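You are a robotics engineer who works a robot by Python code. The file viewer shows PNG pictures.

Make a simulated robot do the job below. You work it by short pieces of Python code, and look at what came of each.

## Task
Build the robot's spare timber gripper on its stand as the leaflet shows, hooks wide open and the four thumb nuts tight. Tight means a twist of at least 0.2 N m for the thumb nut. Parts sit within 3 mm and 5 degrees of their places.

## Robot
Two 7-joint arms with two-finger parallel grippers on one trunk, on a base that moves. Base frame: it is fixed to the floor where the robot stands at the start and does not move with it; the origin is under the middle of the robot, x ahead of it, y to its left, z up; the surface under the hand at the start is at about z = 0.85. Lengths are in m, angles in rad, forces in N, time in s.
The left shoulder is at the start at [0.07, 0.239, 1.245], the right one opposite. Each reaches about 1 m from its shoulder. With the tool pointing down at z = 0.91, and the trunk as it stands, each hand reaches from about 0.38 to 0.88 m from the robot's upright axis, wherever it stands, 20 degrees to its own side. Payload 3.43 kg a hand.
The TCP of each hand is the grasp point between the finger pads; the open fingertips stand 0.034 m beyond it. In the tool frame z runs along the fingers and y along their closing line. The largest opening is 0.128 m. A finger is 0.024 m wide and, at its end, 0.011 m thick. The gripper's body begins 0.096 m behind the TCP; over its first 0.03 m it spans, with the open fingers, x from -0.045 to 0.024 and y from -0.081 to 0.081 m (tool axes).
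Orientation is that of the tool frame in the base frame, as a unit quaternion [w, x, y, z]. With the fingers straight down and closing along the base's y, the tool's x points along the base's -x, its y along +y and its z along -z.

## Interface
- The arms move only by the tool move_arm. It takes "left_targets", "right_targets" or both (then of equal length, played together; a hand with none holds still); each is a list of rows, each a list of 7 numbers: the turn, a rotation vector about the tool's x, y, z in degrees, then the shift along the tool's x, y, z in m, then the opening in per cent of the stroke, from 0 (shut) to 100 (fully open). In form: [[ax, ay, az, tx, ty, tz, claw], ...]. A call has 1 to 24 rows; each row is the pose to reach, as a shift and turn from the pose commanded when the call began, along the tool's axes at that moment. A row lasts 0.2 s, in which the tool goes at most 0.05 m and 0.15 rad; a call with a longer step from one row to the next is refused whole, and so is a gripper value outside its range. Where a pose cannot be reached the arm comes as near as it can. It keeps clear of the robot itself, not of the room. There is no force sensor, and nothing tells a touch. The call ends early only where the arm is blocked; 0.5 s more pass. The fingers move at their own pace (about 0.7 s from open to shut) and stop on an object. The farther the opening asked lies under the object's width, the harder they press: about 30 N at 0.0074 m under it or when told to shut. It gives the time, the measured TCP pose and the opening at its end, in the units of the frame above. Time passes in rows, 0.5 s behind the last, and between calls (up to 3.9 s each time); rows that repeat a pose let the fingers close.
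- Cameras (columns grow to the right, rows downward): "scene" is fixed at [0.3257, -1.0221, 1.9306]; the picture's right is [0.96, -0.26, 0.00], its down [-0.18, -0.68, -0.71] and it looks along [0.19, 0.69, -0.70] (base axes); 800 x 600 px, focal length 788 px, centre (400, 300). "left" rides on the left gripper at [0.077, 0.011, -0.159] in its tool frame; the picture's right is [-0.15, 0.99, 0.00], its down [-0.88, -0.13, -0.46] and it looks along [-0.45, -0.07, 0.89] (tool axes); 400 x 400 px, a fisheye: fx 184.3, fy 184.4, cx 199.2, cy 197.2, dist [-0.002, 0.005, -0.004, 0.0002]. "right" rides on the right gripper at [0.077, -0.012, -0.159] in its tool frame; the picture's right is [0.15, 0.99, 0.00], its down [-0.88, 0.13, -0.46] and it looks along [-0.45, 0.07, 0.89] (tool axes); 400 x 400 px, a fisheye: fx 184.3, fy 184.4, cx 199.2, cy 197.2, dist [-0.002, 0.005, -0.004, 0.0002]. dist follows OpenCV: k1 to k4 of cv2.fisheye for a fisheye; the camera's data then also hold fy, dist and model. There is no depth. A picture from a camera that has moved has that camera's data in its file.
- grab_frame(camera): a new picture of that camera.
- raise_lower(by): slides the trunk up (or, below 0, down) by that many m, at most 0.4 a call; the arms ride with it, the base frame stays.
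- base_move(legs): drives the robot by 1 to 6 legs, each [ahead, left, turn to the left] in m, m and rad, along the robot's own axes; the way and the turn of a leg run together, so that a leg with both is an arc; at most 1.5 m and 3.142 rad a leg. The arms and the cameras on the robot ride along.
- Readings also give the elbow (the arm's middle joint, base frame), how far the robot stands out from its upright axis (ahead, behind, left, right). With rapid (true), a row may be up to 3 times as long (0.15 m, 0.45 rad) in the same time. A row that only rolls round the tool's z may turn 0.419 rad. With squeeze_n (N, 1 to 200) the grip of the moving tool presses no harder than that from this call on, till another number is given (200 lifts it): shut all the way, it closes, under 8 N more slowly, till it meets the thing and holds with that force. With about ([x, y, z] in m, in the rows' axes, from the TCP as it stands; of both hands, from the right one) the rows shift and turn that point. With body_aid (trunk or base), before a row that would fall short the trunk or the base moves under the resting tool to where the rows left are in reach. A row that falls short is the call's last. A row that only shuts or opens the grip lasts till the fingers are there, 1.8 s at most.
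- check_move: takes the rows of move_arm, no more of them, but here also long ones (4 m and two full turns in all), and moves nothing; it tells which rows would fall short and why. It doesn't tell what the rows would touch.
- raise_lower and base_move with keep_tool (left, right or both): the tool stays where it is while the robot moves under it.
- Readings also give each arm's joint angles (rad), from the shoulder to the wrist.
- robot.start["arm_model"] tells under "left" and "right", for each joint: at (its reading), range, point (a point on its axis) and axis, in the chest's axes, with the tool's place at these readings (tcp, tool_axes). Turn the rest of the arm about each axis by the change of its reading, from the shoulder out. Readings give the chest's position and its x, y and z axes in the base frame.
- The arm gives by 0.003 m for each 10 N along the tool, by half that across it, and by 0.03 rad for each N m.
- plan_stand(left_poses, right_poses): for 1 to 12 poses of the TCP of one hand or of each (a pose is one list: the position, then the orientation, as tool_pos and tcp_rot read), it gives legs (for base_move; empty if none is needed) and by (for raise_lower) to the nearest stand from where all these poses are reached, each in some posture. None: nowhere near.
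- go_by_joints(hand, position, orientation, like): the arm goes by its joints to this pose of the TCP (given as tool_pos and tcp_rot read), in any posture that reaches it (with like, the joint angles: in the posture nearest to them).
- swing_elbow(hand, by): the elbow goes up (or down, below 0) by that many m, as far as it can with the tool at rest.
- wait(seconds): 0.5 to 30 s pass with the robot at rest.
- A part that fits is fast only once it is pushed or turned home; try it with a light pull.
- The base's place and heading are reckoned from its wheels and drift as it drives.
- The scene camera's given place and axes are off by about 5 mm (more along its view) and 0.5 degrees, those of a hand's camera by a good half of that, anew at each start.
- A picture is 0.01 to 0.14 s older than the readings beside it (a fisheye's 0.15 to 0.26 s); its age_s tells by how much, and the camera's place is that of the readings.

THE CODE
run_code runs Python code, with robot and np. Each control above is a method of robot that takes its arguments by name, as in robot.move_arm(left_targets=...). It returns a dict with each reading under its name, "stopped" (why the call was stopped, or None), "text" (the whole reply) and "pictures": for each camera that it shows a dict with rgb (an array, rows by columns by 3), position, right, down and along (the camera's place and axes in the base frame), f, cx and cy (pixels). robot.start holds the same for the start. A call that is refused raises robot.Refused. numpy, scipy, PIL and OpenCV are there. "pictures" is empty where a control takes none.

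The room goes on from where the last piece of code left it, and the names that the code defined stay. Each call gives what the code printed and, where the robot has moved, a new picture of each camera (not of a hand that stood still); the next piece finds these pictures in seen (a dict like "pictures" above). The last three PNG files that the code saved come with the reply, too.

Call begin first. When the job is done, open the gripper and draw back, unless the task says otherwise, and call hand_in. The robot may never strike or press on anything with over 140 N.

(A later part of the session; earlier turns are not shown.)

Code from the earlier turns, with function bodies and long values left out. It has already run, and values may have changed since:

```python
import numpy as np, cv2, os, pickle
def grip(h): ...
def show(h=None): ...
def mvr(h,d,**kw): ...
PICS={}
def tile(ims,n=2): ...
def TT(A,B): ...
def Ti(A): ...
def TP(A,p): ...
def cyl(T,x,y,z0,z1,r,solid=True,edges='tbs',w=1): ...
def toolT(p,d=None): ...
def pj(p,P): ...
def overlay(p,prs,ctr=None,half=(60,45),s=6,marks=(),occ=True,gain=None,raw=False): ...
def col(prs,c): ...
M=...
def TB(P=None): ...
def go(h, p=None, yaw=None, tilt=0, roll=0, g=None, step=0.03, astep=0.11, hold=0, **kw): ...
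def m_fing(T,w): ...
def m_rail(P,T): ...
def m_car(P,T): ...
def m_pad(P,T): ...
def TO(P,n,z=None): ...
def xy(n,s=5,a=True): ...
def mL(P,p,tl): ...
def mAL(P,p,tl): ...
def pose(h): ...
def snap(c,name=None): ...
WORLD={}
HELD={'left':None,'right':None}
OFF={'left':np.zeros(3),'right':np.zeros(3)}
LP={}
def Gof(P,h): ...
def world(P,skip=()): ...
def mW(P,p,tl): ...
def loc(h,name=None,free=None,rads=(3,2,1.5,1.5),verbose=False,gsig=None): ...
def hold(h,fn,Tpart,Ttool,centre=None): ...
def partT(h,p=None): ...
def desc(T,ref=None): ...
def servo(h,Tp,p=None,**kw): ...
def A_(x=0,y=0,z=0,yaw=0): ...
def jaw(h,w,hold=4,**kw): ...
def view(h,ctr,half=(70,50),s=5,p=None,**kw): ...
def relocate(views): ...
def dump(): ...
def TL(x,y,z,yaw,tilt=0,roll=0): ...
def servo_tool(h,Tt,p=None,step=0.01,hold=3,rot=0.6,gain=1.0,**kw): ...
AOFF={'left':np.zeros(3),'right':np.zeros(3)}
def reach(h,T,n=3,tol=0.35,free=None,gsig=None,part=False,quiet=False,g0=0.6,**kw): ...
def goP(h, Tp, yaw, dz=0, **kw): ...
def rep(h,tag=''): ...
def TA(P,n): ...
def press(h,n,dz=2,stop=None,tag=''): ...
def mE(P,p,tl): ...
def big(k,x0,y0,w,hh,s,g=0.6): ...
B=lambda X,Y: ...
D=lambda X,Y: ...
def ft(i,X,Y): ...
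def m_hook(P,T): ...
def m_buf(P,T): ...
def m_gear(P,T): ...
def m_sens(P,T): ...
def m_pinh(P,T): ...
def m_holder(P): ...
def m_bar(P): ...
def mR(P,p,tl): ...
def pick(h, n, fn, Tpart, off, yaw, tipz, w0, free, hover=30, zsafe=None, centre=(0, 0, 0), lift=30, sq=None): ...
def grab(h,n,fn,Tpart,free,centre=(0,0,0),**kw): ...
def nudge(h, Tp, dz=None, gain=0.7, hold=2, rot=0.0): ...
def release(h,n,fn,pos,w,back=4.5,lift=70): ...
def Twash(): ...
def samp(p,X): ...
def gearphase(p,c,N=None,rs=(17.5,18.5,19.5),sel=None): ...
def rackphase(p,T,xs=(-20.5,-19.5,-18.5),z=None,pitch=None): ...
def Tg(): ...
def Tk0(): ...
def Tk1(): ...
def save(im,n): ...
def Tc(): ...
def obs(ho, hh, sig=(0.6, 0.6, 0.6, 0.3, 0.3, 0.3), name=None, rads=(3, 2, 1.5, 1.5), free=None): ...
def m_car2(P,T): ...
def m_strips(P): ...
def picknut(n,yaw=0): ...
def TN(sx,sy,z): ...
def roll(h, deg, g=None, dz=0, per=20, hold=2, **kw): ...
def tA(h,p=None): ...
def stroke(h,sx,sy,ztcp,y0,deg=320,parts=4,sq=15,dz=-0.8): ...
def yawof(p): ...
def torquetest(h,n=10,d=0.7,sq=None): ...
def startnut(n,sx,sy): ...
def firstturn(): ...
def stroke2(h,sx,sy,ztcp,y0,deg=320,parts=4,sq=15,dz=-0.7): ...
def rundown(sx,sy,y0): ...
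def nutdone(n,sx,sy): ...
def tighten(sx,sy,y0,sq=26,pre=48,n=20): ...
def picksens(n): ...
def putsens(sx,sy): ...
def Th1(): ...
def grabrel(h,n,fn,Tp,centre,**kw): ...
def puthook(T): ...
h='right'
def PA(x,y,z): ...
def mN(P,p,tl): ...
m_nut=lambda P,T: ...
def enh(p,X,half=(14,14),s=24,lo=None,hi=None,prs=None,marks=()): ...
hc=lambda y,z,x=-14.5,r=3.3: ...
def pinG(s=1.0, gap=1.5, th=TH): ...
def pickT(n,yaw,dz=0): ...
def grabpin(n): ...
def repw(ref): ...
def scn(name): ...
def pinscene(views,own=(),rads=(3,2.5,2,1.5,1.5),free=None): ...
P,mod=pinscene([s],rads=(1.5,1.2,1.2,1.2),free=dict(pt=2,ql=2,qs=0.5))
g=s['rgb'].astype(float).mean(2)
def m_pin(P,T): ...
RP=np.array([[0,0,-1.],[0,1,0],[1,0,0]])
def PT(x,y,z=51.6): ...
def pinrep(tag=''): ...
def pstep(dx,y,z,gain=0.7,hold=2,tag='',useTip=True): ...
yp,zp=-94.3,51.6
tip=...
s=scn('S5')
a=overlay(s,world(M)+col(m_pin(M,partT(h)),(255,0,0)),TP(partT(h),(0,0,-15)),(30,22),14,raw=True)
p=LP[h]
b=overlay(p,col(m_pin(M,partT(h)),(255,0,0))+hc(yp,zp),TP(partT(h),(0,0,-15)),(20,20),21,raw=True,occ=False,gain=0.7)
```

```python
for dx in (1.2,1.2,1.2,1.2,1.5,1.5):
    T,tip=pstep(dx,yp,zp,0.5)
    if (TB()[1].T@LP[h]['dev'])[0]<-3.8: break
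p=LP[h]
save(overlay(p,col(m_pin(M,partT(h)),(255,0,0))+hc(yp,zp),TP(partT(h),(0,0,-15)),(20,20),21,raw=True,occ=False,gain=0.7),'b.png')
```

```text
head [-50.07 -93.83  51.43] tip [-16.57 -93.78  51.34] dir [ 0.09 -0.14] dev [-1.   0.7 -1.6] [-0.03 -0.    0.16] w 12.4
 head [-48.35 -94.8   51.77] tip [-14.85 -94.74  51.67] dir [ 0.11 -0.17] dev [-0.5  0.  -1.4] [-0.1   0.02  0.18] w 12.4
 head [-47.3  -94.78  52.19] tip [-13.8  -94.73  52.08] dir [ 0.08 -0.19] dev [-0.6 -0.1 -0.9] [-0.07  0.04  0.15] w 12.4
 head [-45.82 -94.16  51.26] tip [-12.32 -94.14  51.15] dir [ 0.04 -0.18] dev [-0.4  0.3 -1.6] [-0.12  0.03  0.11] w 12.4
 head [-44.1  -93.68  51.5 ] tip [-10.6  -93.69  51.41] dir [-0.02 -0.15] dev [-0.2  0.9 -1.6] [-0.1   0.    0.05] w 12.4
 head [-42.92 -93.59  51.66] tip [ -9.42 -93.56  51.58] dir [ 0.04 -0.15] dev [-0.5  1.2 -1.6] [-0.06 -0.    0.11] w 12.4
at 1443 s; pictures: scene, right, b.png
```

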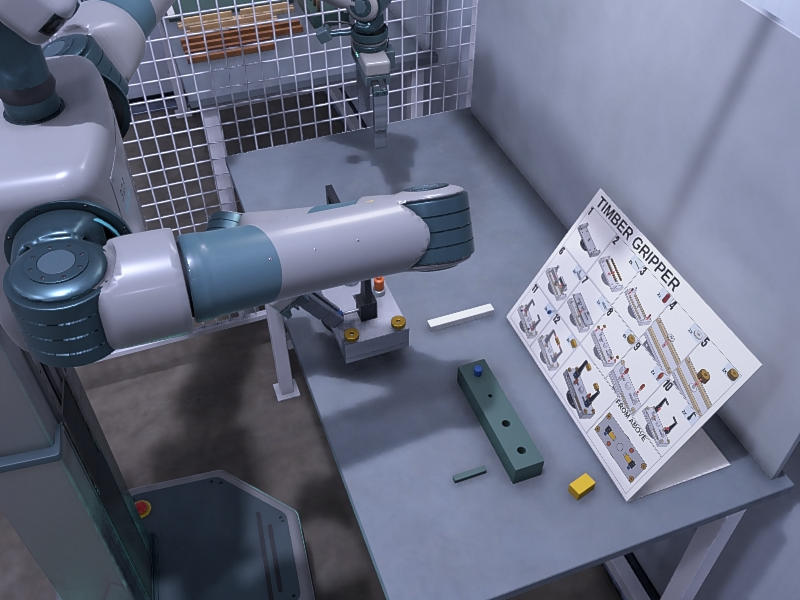

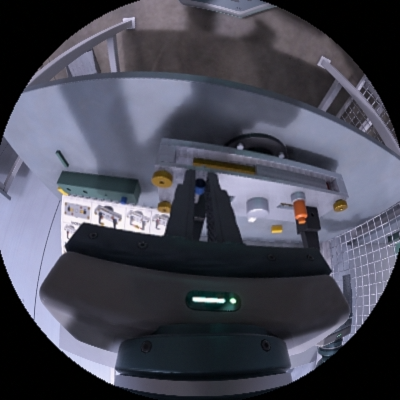

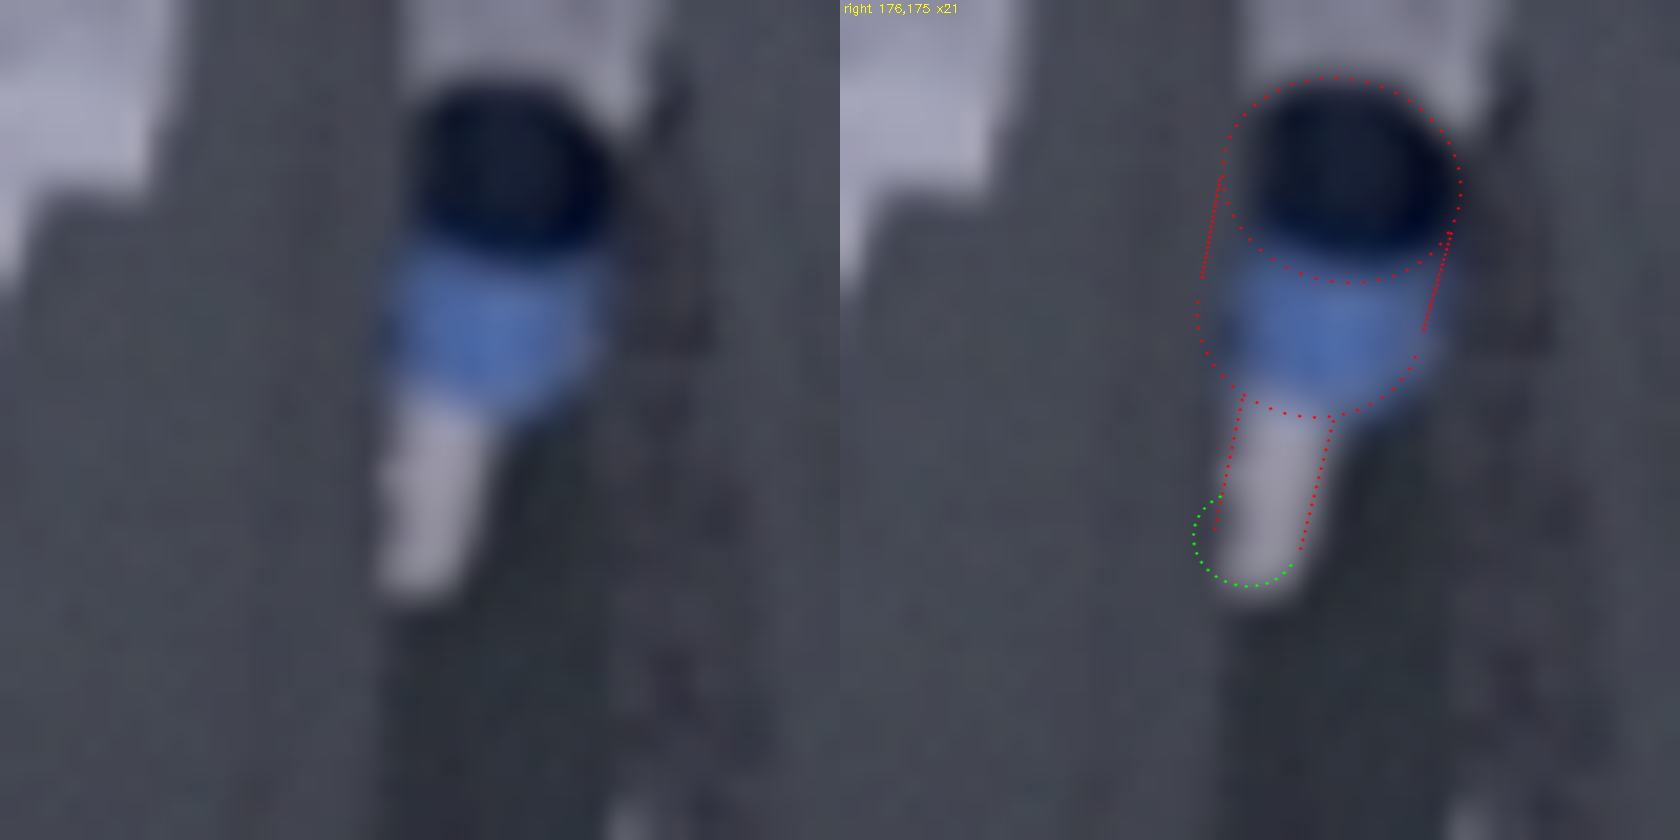

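```python
def dvx(): return (TB()[1].T@LP[h]['dev'])[0]
for dx in (1.5,1.5,2,2.5,3,3,2.5,2,2,2,2,1.5,1.5):
    T,tip=pstep(dx,yp,zp,0.35)
    if dvx()<-3.0 or T[0][0]>-15.2: break
p=LP[h]
save(overlay(p,col(m_pin(M,partT(h)),(255,0,0))+hc(yp,zp),TP(partT(h),(0,0,-15)),(20,20),21,raw=True,occ=False,gain=0.7),'b.png')
```

```text
head [-42.23 -94.59  51.69] tip [ -8.73 -94.56  51.6 ] dir [ 0.05 -0.17] dev [-1.3  0.5 -1.5] [-0.05  0.02  0.12] w 12.4
 head [-41.11 -94.1   51.8 ] tip [ -7.61 -94.08  51.7 ] dir [ 0.05 -0.17] dev [-1.7  0.9 -1.4] [-0.07  0.02  0.12] w 12.4
 head [-38.6  -94.67  51.87] tip [ -5.1  -94.63  51.8 ] dir [ 0.08 -0.13] dev [-1.2  0.4 -1.3] [-0.06 -0.02  0.15] w 12.4
 head [-35.91 -94.56  52.01] tip [ -2.41 -94.43  51.86] dir [ 0.22 -0.25] dev [-0.9  0.3 -1.1] [-0.06  0.1   0.29] w 12.4
 head [-33.22 -94.78  51.6 ] tip [  0.28 -94.61  51.49] dir [ 0.3  -0.19] dev [-1.3 -0.1 -1.4] [0.02 0.05 0.37] w 12.4
 head [-30.65 -94.85  51.97] tip [  2.85 -94.74  51.84] dir [ 0.2  -0.23] dev [-1.7 -0.2 -1.1] [-0.    0.08  0.27] w 12.4
 head [-28.09 -94.55  52.28] tip [  5.41 -94.52  52.18] dir [ 0.05 -0.16] dev [-1.6  0.1 -0.7] [-0.03  0.01  0.12] w 12.4
 head [-26.78 -94.64  52.21] tip [  6.72 -94.57  52.1 ] dir [ 0.12 -0.19] dev [-2.3 -0.1 -0.6] [-0.02  0.04  0.19] w 12.4
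 head [-24.82 -94.3   51.79] tip [  8.68 -94.26  51.71] dir [ 0.06 -0.15] dev [-2.4  0.2 -0.8] [-0.05  0.    0.13] w 12.4
 head [-23.38 -94.4   51.39] tip [ 10.12 -94.35  51.36] dir [ 0.09 -0.05] dev [-3.   0.1 -1.2] [-0.03 -0.09  0.16] w 12.4
 head [-21.38 -94.5   51.04] tip [ 12.12 -94.45  51.03] dir [ 0.08 -0.02] dev [-3.  -0.  -1.7] [-0.05 -0.13  0.15] w 12.4
 head [-19.3  -94.05  51.11] tip [ 14.2  -94.05  51.08] dir [ 0.   -0.07] dev [-2.4  0.4 -1.8] [-0.03 -0.08  0.07] w 12.4
 head [-17.17 -94.18  51.19] tip [ 16.33 -94.15  51.12] dir [ 0.05 -0.13] dev [-1.7  0.3 -1.9] [ 0.   -0.01  0.12] w 12.4
at 1453 s; pictures: scene, right, b.png
```

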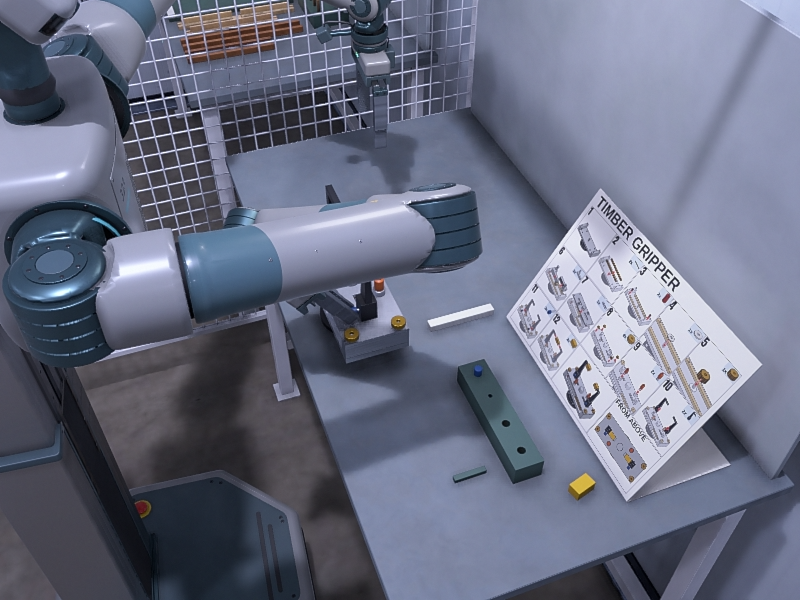

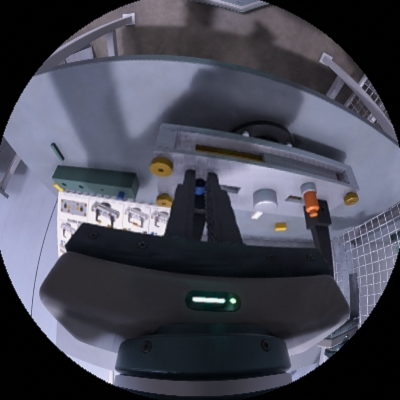

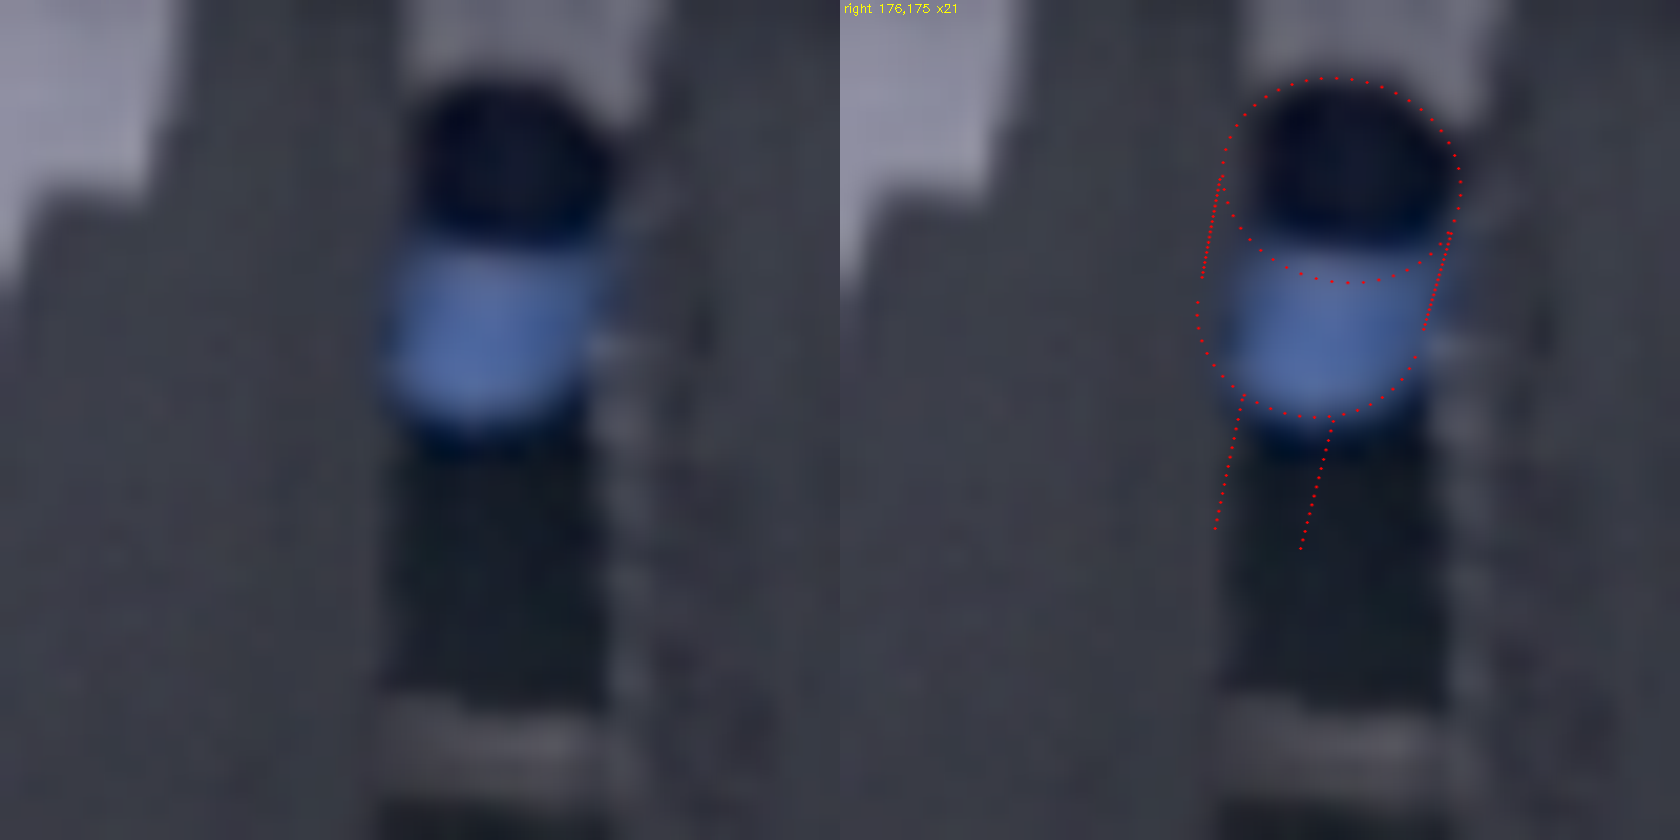

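```python
for dx in (1.2,1.2,1.2,1.2,1.2,1.2,1.2,1.0):
    T,tip=pstep(dx,yp,zp,0.0)
    if dvx()<-6.8: break
p=LP[h]
a=overlay(p,col(m_pin(M,partT(h)),(255,0,0)),TP(partT(h),(0,0,-15)),(20,20),21,raw=True,occ=False,gain=0.7)
s=scn('S6')
b=overlay(s,world(M)+col(m_pin(M,partT(h)),(255,0,0)),TP(partT(h),(0,0,-10)),(30,22),14,raw=True)
save(a,'a.png'); save(b,'b.png')
```

```text
head [-16.46 -94.2   51.08] tip [ 17.04 -94.17  51.06] dir [ 0.06 -0.04] dev [-2.3  0.3 -2. ] [-0.02 -0.1   0.13] w 12.4
 head [-15.72 -94.48  51.24] tip [ 17.78 -94.44  51.16] dir [ 0.07 -0.13] dev [-2.7 -0.  -1.8] [-0.04 -0.02  0.14] w 12.4
 head [-14.6  -94.62  51.47] tip [ 18.9  -94.55  51.31] dir [ 0.13 -0.27] dev [-2.7 -0.2 -1.5] [0.01 0.12 0.2 ] w 12.4
 head [-13.2  -94.51  51.37] tip [ 20.3  -94.48  51.25] dir [ 0.05 -0.21] dev [-2.5  0.  -1.7] [-0.1   0.05  0.12] w 12.4
 head [-13.17 -94.56  51.32] tip [ 20.33 -94.41  51.13] dir [ 0.26 -0.33] dev [-3.7 -0.2 -1.6] [-0.04  0.18  0.33] w 12.4
 head [-13.16 -94.64  51.33] tip [ 20.34 -94.47  51.06] dir [ 0.29 -0.48] dev [-4.8 -0.3 -1.5] [-0.09  0.33  0.36] w 12.4
 head [-13.14 -94.68  51.44] tip [ 20.36 -94.54  51.13] dir [ 0.23 -0.52] dev [-6.  -0.3 -1.4] [-0.13  0.36  0.3 ] w 12.4
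 head [-12.78 -94.63  51.71] tip [ 20.72 -94.51  51.37] dir [ 0.2 -0.6] dev [-6.6 -0.2 -1.1] [-0.2   0.43  0.27] w 12.4
at 1459 s; pictures: scene, right, a.png, b.png
```

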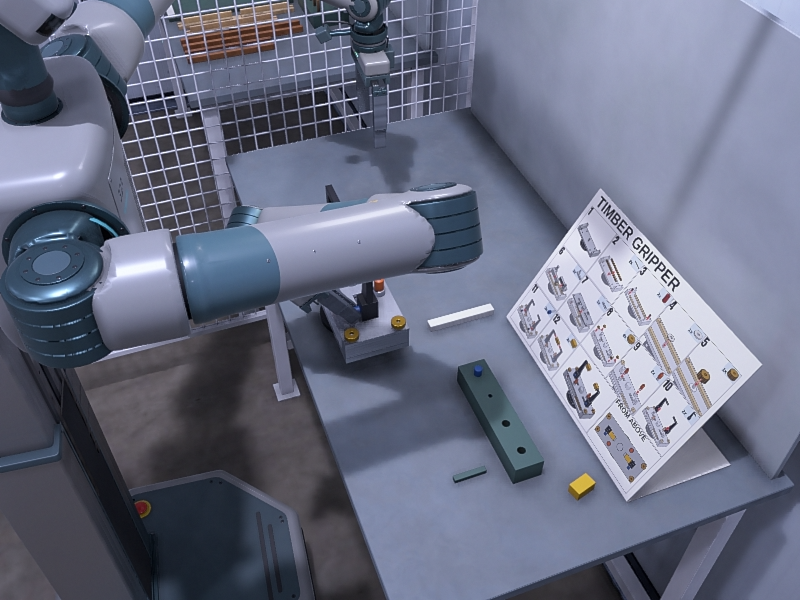

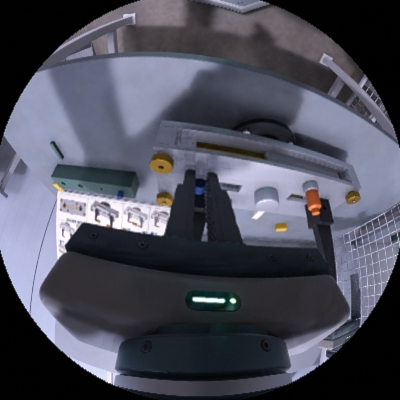

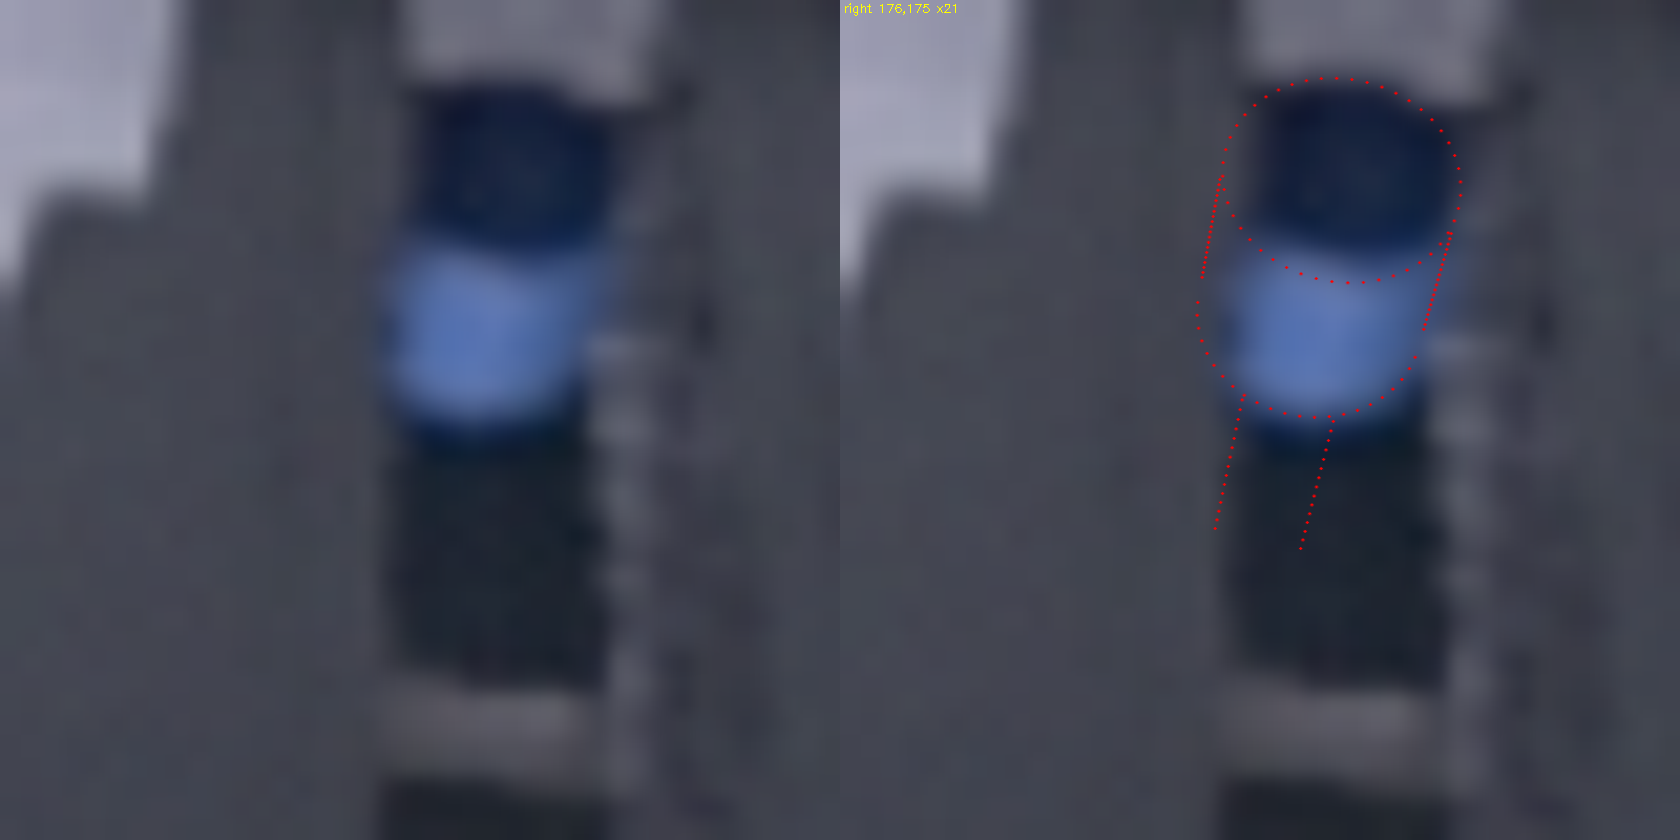

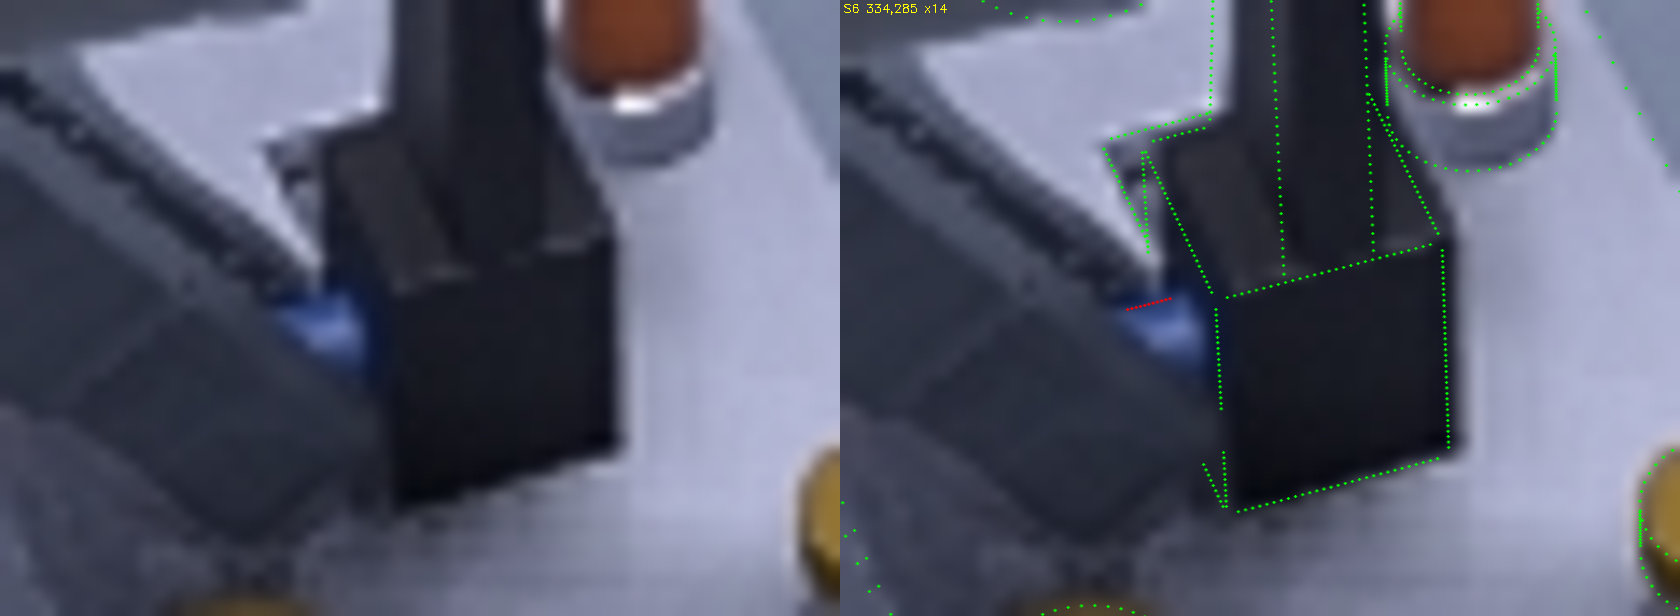

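```python
for dx in (-3,-2,-1.5,-1.5,-1.2,-1.2):
    T,tip=pstep(dx,yp,zp,0.0)
    if T[0][0]<-17.5: break
```

```text
head [-12.82 -94.62  51.69] tip [ 20.68 -94.51  51.42] dir [ 0.18 -0.46] dev [-3.6 -0.2 -1.2] [-0.16  0.3   0.25] w 12.4
 head [-13.14 -94.51  51.5 ] tip [ 20.36 -94.43  51.35] dir [ 0.14 -0.26] dev [-2.  -0.1 -1.5] [-0.06  0.11  0.21] w 12.4
 head [-13.01 -94.14  51.36] tip [ 20.49 -94.17  51.37] dir [-0.05  0.03] dev [-0.5  0.4 -1.8] [-0.04 -0.18  0.02] w 12.4
 head [-15.16 -94.33  51.25] tip [ 18.34 -94.26  51.22] dir [ 0.11 -0.06] dev [-1.1  0.1 -1.8] [-0.02 -0.09  0.18] w 12.4
 head [-16.03 -94.96  51.46] tip [ 17.47 -94.9   51.42] dir [ 0.1  -0.07] dev [-0.8 -0.5 -1.6] [ 0.01 -0.08  0.17] w 12.4
 head [-17.06 -94.85  51.24] tip [ 16.44 -94.74  51.19] dir [ 0.19 -0.08] dev [-0.6 -0.4 -1.8] [-0.06 -0.07  0.26] w 12.4
at 1463 s; pictures: scene, right
```

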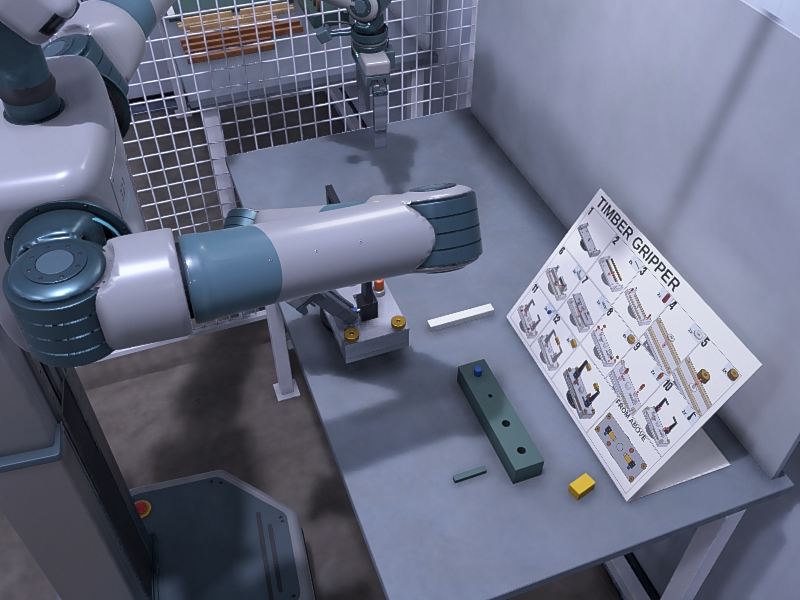

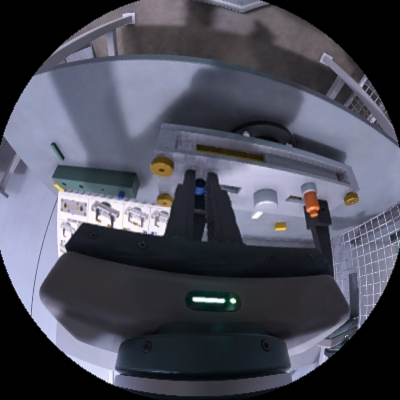

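```python
s1=scn('S7')
for dx in (-1.2,-1.2):
    T,tip=pstep(dx,yp,zp,0.3)
s2=scn('S8')
c=PA(-10,-94,75)
ims=[overlay(s,world(M) if i==1 else None,c,(28,40),11,gain=0.7) for s in (PICS['S6'],s1,s2) for i in (1,)]
save(tile(ims,3),'a.png')
```

```text
head [-18.29 -94.73  51.34] tip [ 15.21 -94.7   51.28] dir [ 0.04 -0.12] dev [-0.7 -0.4 -1.8] [-0.08 -0.04  0.11] w 12.4
 head [-19.79 -94.81  51.63] tip [ 13.71 -94.74  51.55] dir [ 0.11 -0.14] dev [-0.9 -0.6 -1.7] [-0.04 -0.01  0.18] w 12.4
at 1464 s; pictures: scene, a.png
```

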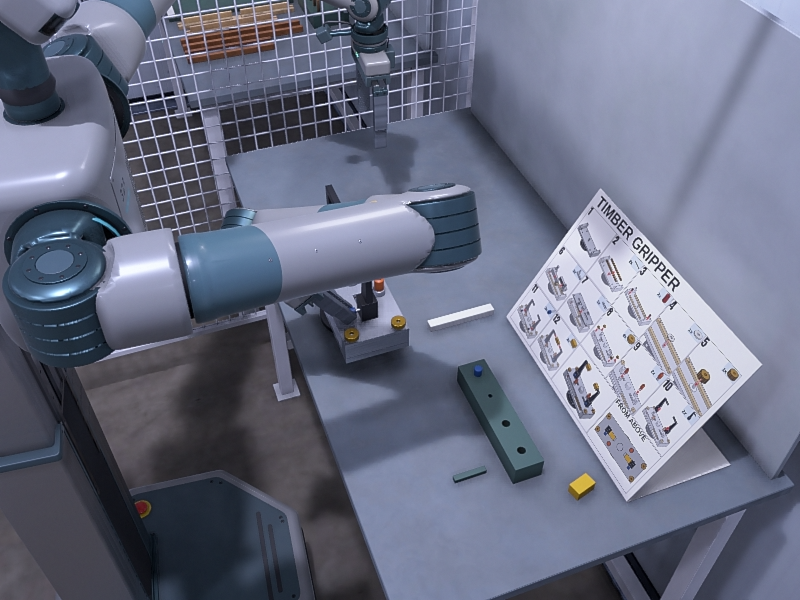

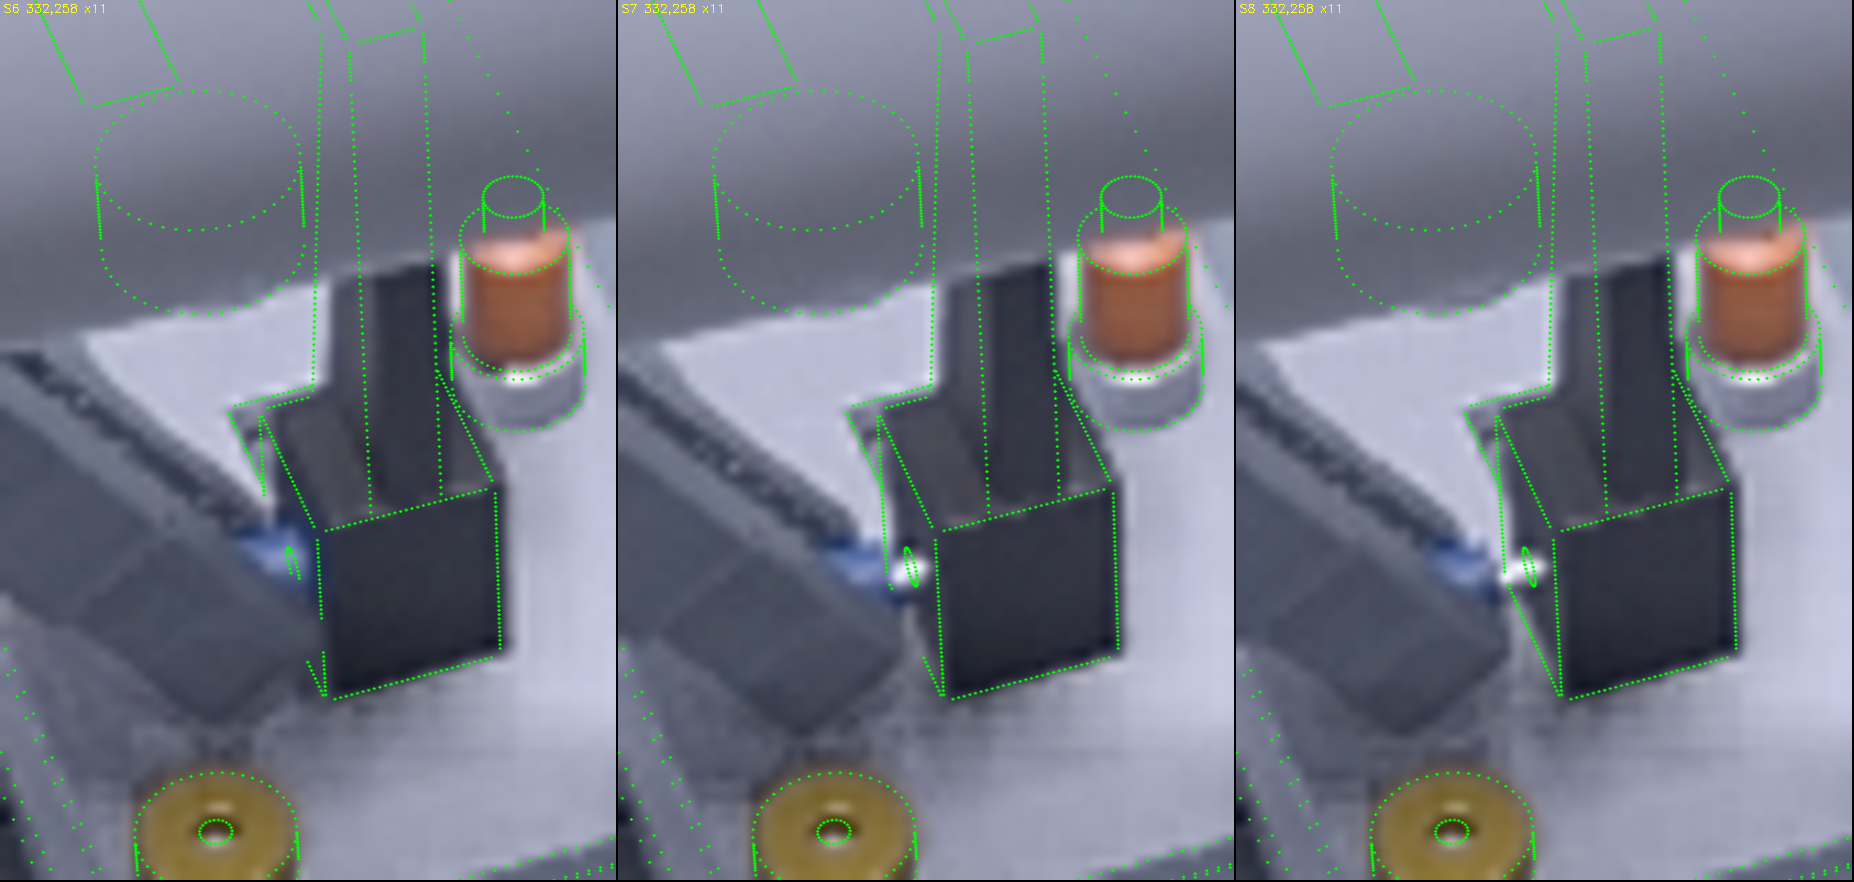

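```python
for dx in (2,2,2,1.5,1.5,1.5,1.5,1.5,1.2,1.2,1.0):
    T,tip=pstep(dx,yp,51.4,0.3 if T[0][0]<-15 else 0)
    if dvx()<-9.5: break
s=scn('S9'); p=LP[h]; PICS['R9']=p
a=overlay(p,col(m_pin(M,partT(h)),(255,0,0)),TP(partT(h),(0,0,-5)),(20,20),21,raw=True,occ=False,gain=0.7)
b=np.hstack([overlay(q,None,PA(-14,-94,55),(20,16),21,gain=0.6) for q in (PICS['S6'],s)])
save(a,'a.png'); save(b,'b.png')
```

```text
head [-18.75 -95.    51.75] tip [ 14.75 -94.95  51.68] dir [ 0.09 -0.12] dev [-1.9 -0.9 -1.5] [-0.02 -0.03  0.16] w 12.4
 head [-16.19 -94.98  51.38] tip [ 17.31 -94.95  51.31] dir [ 0.05 -0.11] dev [-1.4 -1.1 -1.8] [-0.02 -0.03  0.12] w 12.4
 head [-14.1  -94.53  51.93] tip [ 19.4  -94.49  51.84] dir [ 0.07 -0.15] dev [-1.2 -0.8 -1.2] [-0.06  0.01  0.14] w 12.4
 head [-13.24 -94.64  51.97] tip [ 20.26 -94.59  51.86] dir [ 0.09 -0.18] dev [-1.9 -0.9 -1.2] [-0.05  0.04  0.16] w 12.4
 head [-13.1  -94.49  51.99] tip [ 20.4  -94.41  51.79] dir [ 0.14 -0.36] dev [-3.2 -0.8 -1.1] [-0.13  0.2   0.21] w 12.4
 head [-12.66 -94.49  52.54] tip [ 20.84 -94.36  52.2 ] dir [ 0.23 -0.59] dev [-4.1 -0.9 -0.4] [-0.14  0.43  0.3 ] w 12.4
 head [-12.45 -94.46  52.87] tip [ 21.05 -94.37  52.49] dir [ 0.15 -0.65] dev [-5.4 -0.8 -0. ] [-0.2   0.49  0.22] w 12.4
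 head [-12.37 -94.38  52.85] tip [ 21.13 -94.29  52.48] dir [ 0.17 -0.63] dev [-6.8 -0.7 -0.1] [-0.19  0.47  0.24] w 12.4
 head [-12.36 -94.4   52.87] tip [ 21.14 -94.3   52.42] dir [ 0.16 -0.77] dev [-8.  -0.7  0. ] [-0.24  0.6   0.23] w 12.4
 head [-11.69 -94.33  52.63] tip [ 21.81 -94.32  52.13] dir [ 0.02 -0.86] dev [-8.5 -0.5 -0.2] [-0.24  0.69  0.09] w 12.3
 head [-11.39 -94.32  52.5 ] tip [ 22.11 -94.29  51.98] dir [ 0.05 -0.89] dev [-9.2 -0.6 -0.3] [-0.2   0.73  0.12] w 12.5
at 1472 s; pictures: scene, right, a.png, b.png
```

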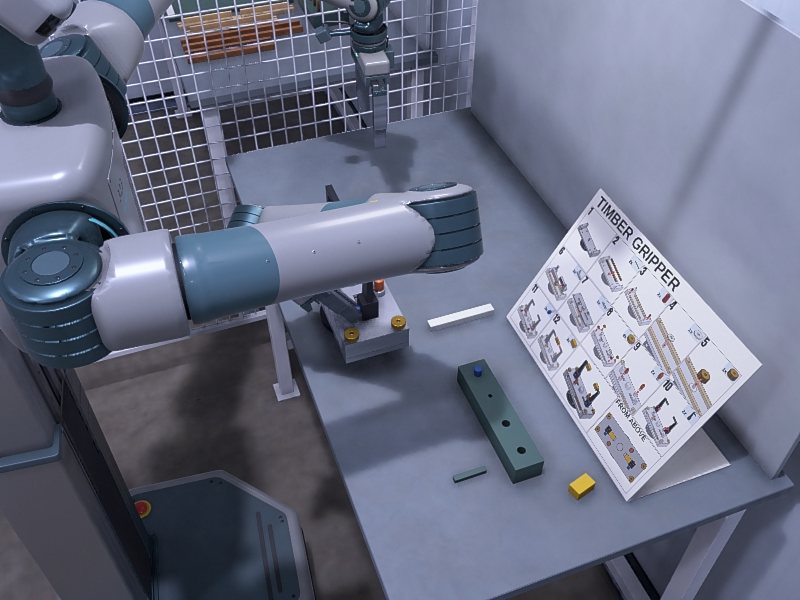

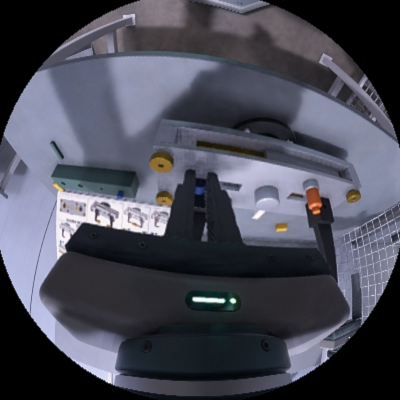

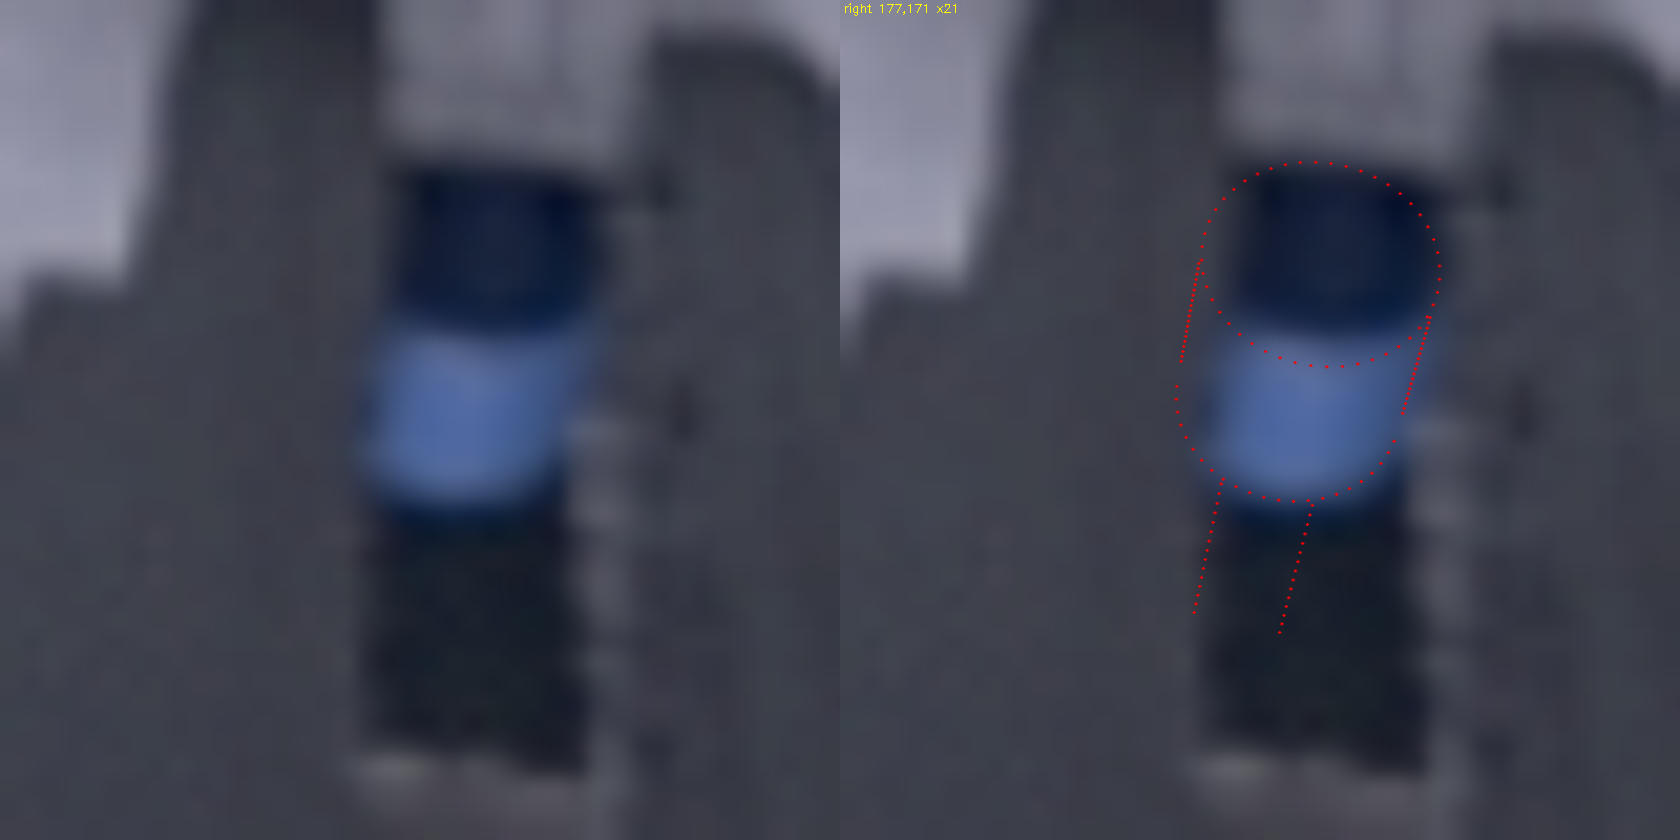

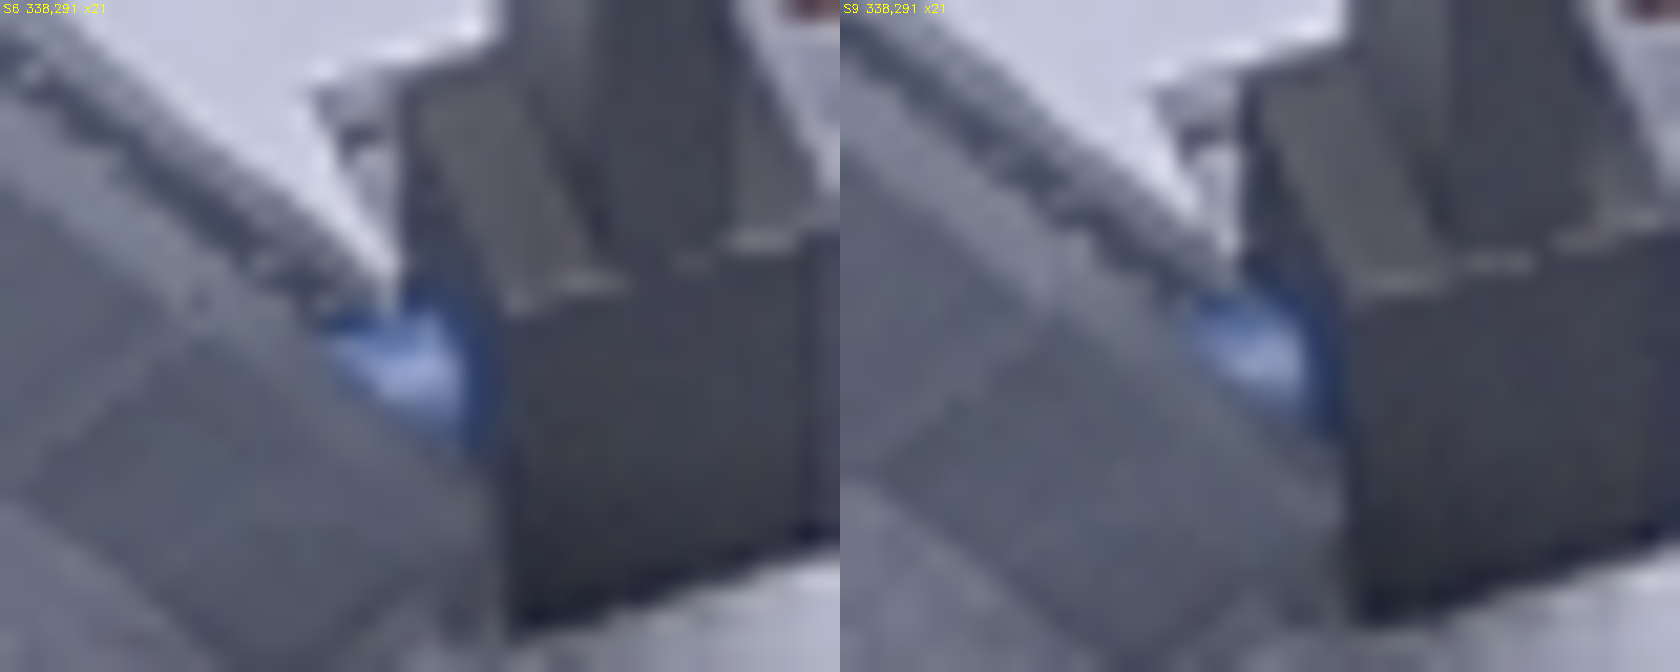

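```python
mvr(h,TB()[1]@np.array([-4,0,-0.6])/1000,hold=2); pinrep()
for dx in (-3,-2,-1.5,-1.5,-1.2):
    T,tip=pstep(dx,yp,51.4,0.3)
    if T[0][0]<-16.5: break
s=scn('S10')
save(np.hstack([overlay(q,None,PA(-14,-94,55),(20,16),21,gain=0.6) for q in (PICS['S9'],s)]),'b.png')
```

```text
head [-11.67 -94.32  52.11] tip [ 21.83 -94.27  51.85] dir [ 0.09 -0.44] dev [-5.6 -0.6 -0.3] [-0.12  0.29  0.16] w 12.5
 head [-12.39 -94.52  51.51] tip [ 21.11 -94.44  51.34] dir [ 0.14 -0.3 ] dev [-3.4 -0.8 -0.8] [-0.09  0.14  0.21] w 12.5
 head [-12.61 -94.56  51.73] tip [ 20.89 -94.53  51.65] dir [ 0.05 -0.15] dev [-1.7 -0.9 -0.7] [-0.04 -0.    0.12] w 12.5
 head [-13.67 -94.24  51.19] tip [ 19.83 -94.23  51.17] dir [ 0.01 -0.05] dev [-1.3 -0.6 -1.2] [-0.05 -0.1   0.08] w 12.5
 head [-15.02 -94.42  51.17] tip [ 18.48 -94.35  51.13] dir [ 0.12 -0.07] dev [-1.1 -0.8 -1.3] [-0.04 -0.08  0.19] w 12.5
 head [-16.34 -94.36  51.37] tip [ 17.16 -94.37  51.32] dir [-0.02 -0.1 ] dev [-1.2 -0.7 -1.2] [-0.09 -0.05  0.05] w 12.5
at 1476 s; pictures: scene, right, b.png
```

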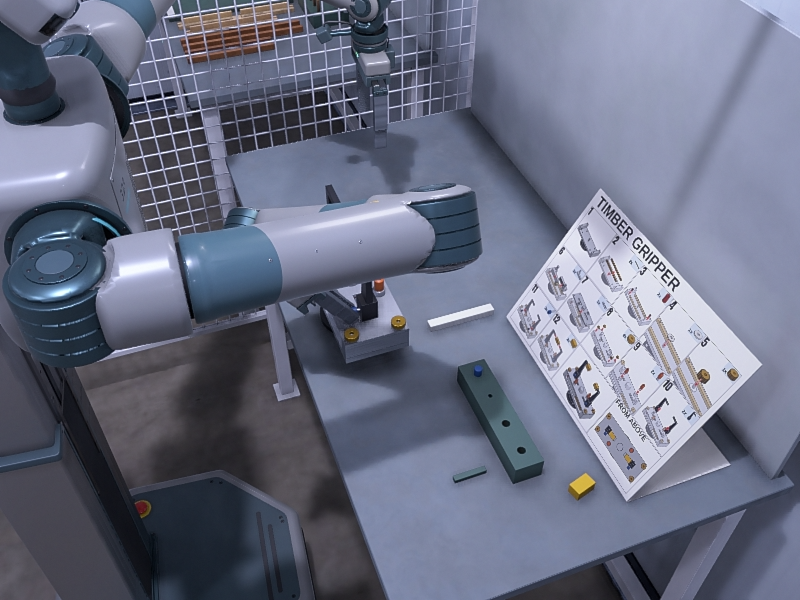

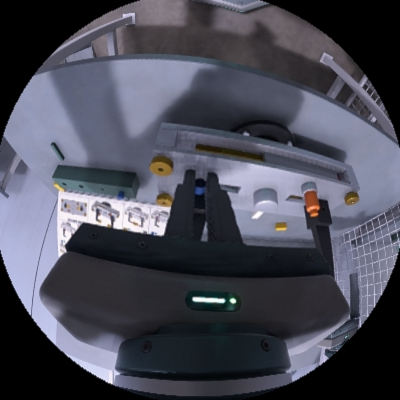

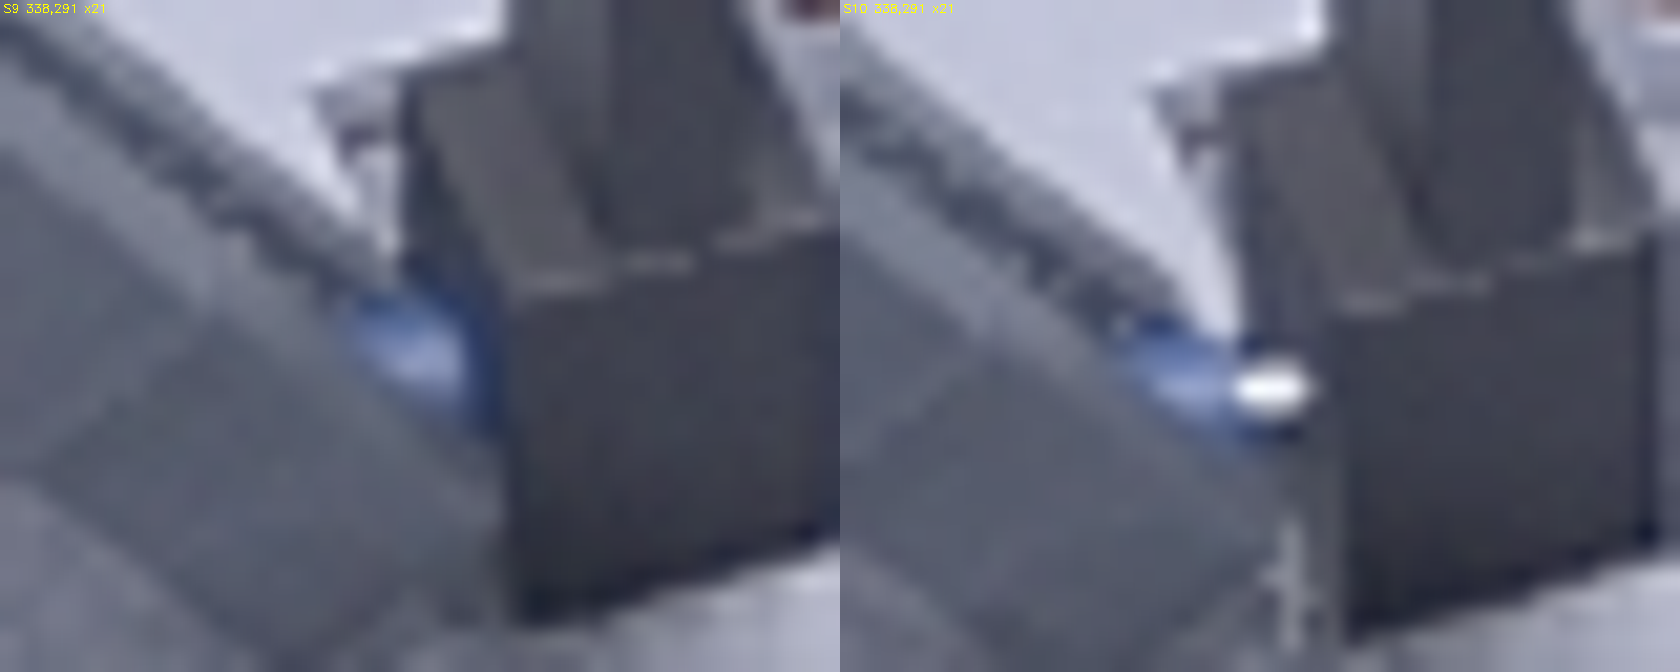

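```python
for dx in (2,1.5,1.2,1.0,1.0):
    T,tip=pstep(dx,yp,51.3,0.3)
    if dvx()<-2.6 and T[0][0]>-13: break
print(jaw(h,21,hold=4)); HELD[h]=None
M.update(q1x=-14.,q1y=-94.3,q1z=51.5)
def m_pinA(P,n): return m_pin(P,TT(TB(P),(np.array([P[n+'x'],P[n+'y'],P[n+'z']]),RP)))
WORLD['q1']=lambda P:m_pinA(P,'q1')
mvr(h,TB()[1]@np.array([-6,0,3])/1000,step=0.005)
mvr(h,TB()[1]@np.array([-22,0,14])/1000,step=0.01,hold=2)
jaw(h,40)
p=loc(h,'R10',free=dict(h0x=1,h0y=1,q1x=1,q1y=1))
s=scn('S11')
save(view(h,PA(-20,-94,51),(30,30),14,raw=True,gain=0.7),'a.png')
save(overlay(s,world(M),PA(-14,-94,55),(28,22),15,gain=0.6,raw=True),'b.png')
```

```text
head [-15.71 -94.31  51.11] tip [ 17.79 -94.27  51.09] dir [ 0.07 -0.03] dev [-2.6 -0.7 -1.5] [-0.02 -0.11  0.13] w 12.5
 head [-14.19 -94.24  51.15] tip [ 19.31 -94.19  51.14] dir [ 0.07 -0.01] dev [-2.6 -0.6 -1.5] [-0.03 -0.14  0.14] w 12.5
 head [-12.78 -94.2   51.24] tip [ 20.72 -94.2   51.23] dir [ 0.01 -0.  ] dev [-2.4 -0.5 -1.5] [-0.11 -0.15  0.08] w 12.5
 head [-12.39 -94.42  51.3 ] tip [ 21.11 -94.41  51.2 ] dir [ 0.01 -0.18] dev [-2.9 -0.7 -1.3] [-0.17  0.02  0.08] w 12.5
20.8
h0x=0.94(0.62) h0y=-93.65(0.21) q1x=-14.17(0.75) q1y=-94.22(0.67) | [(1482, 0.25)]
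at 1484 s; pictures: scene, right, a.png, b.png
```

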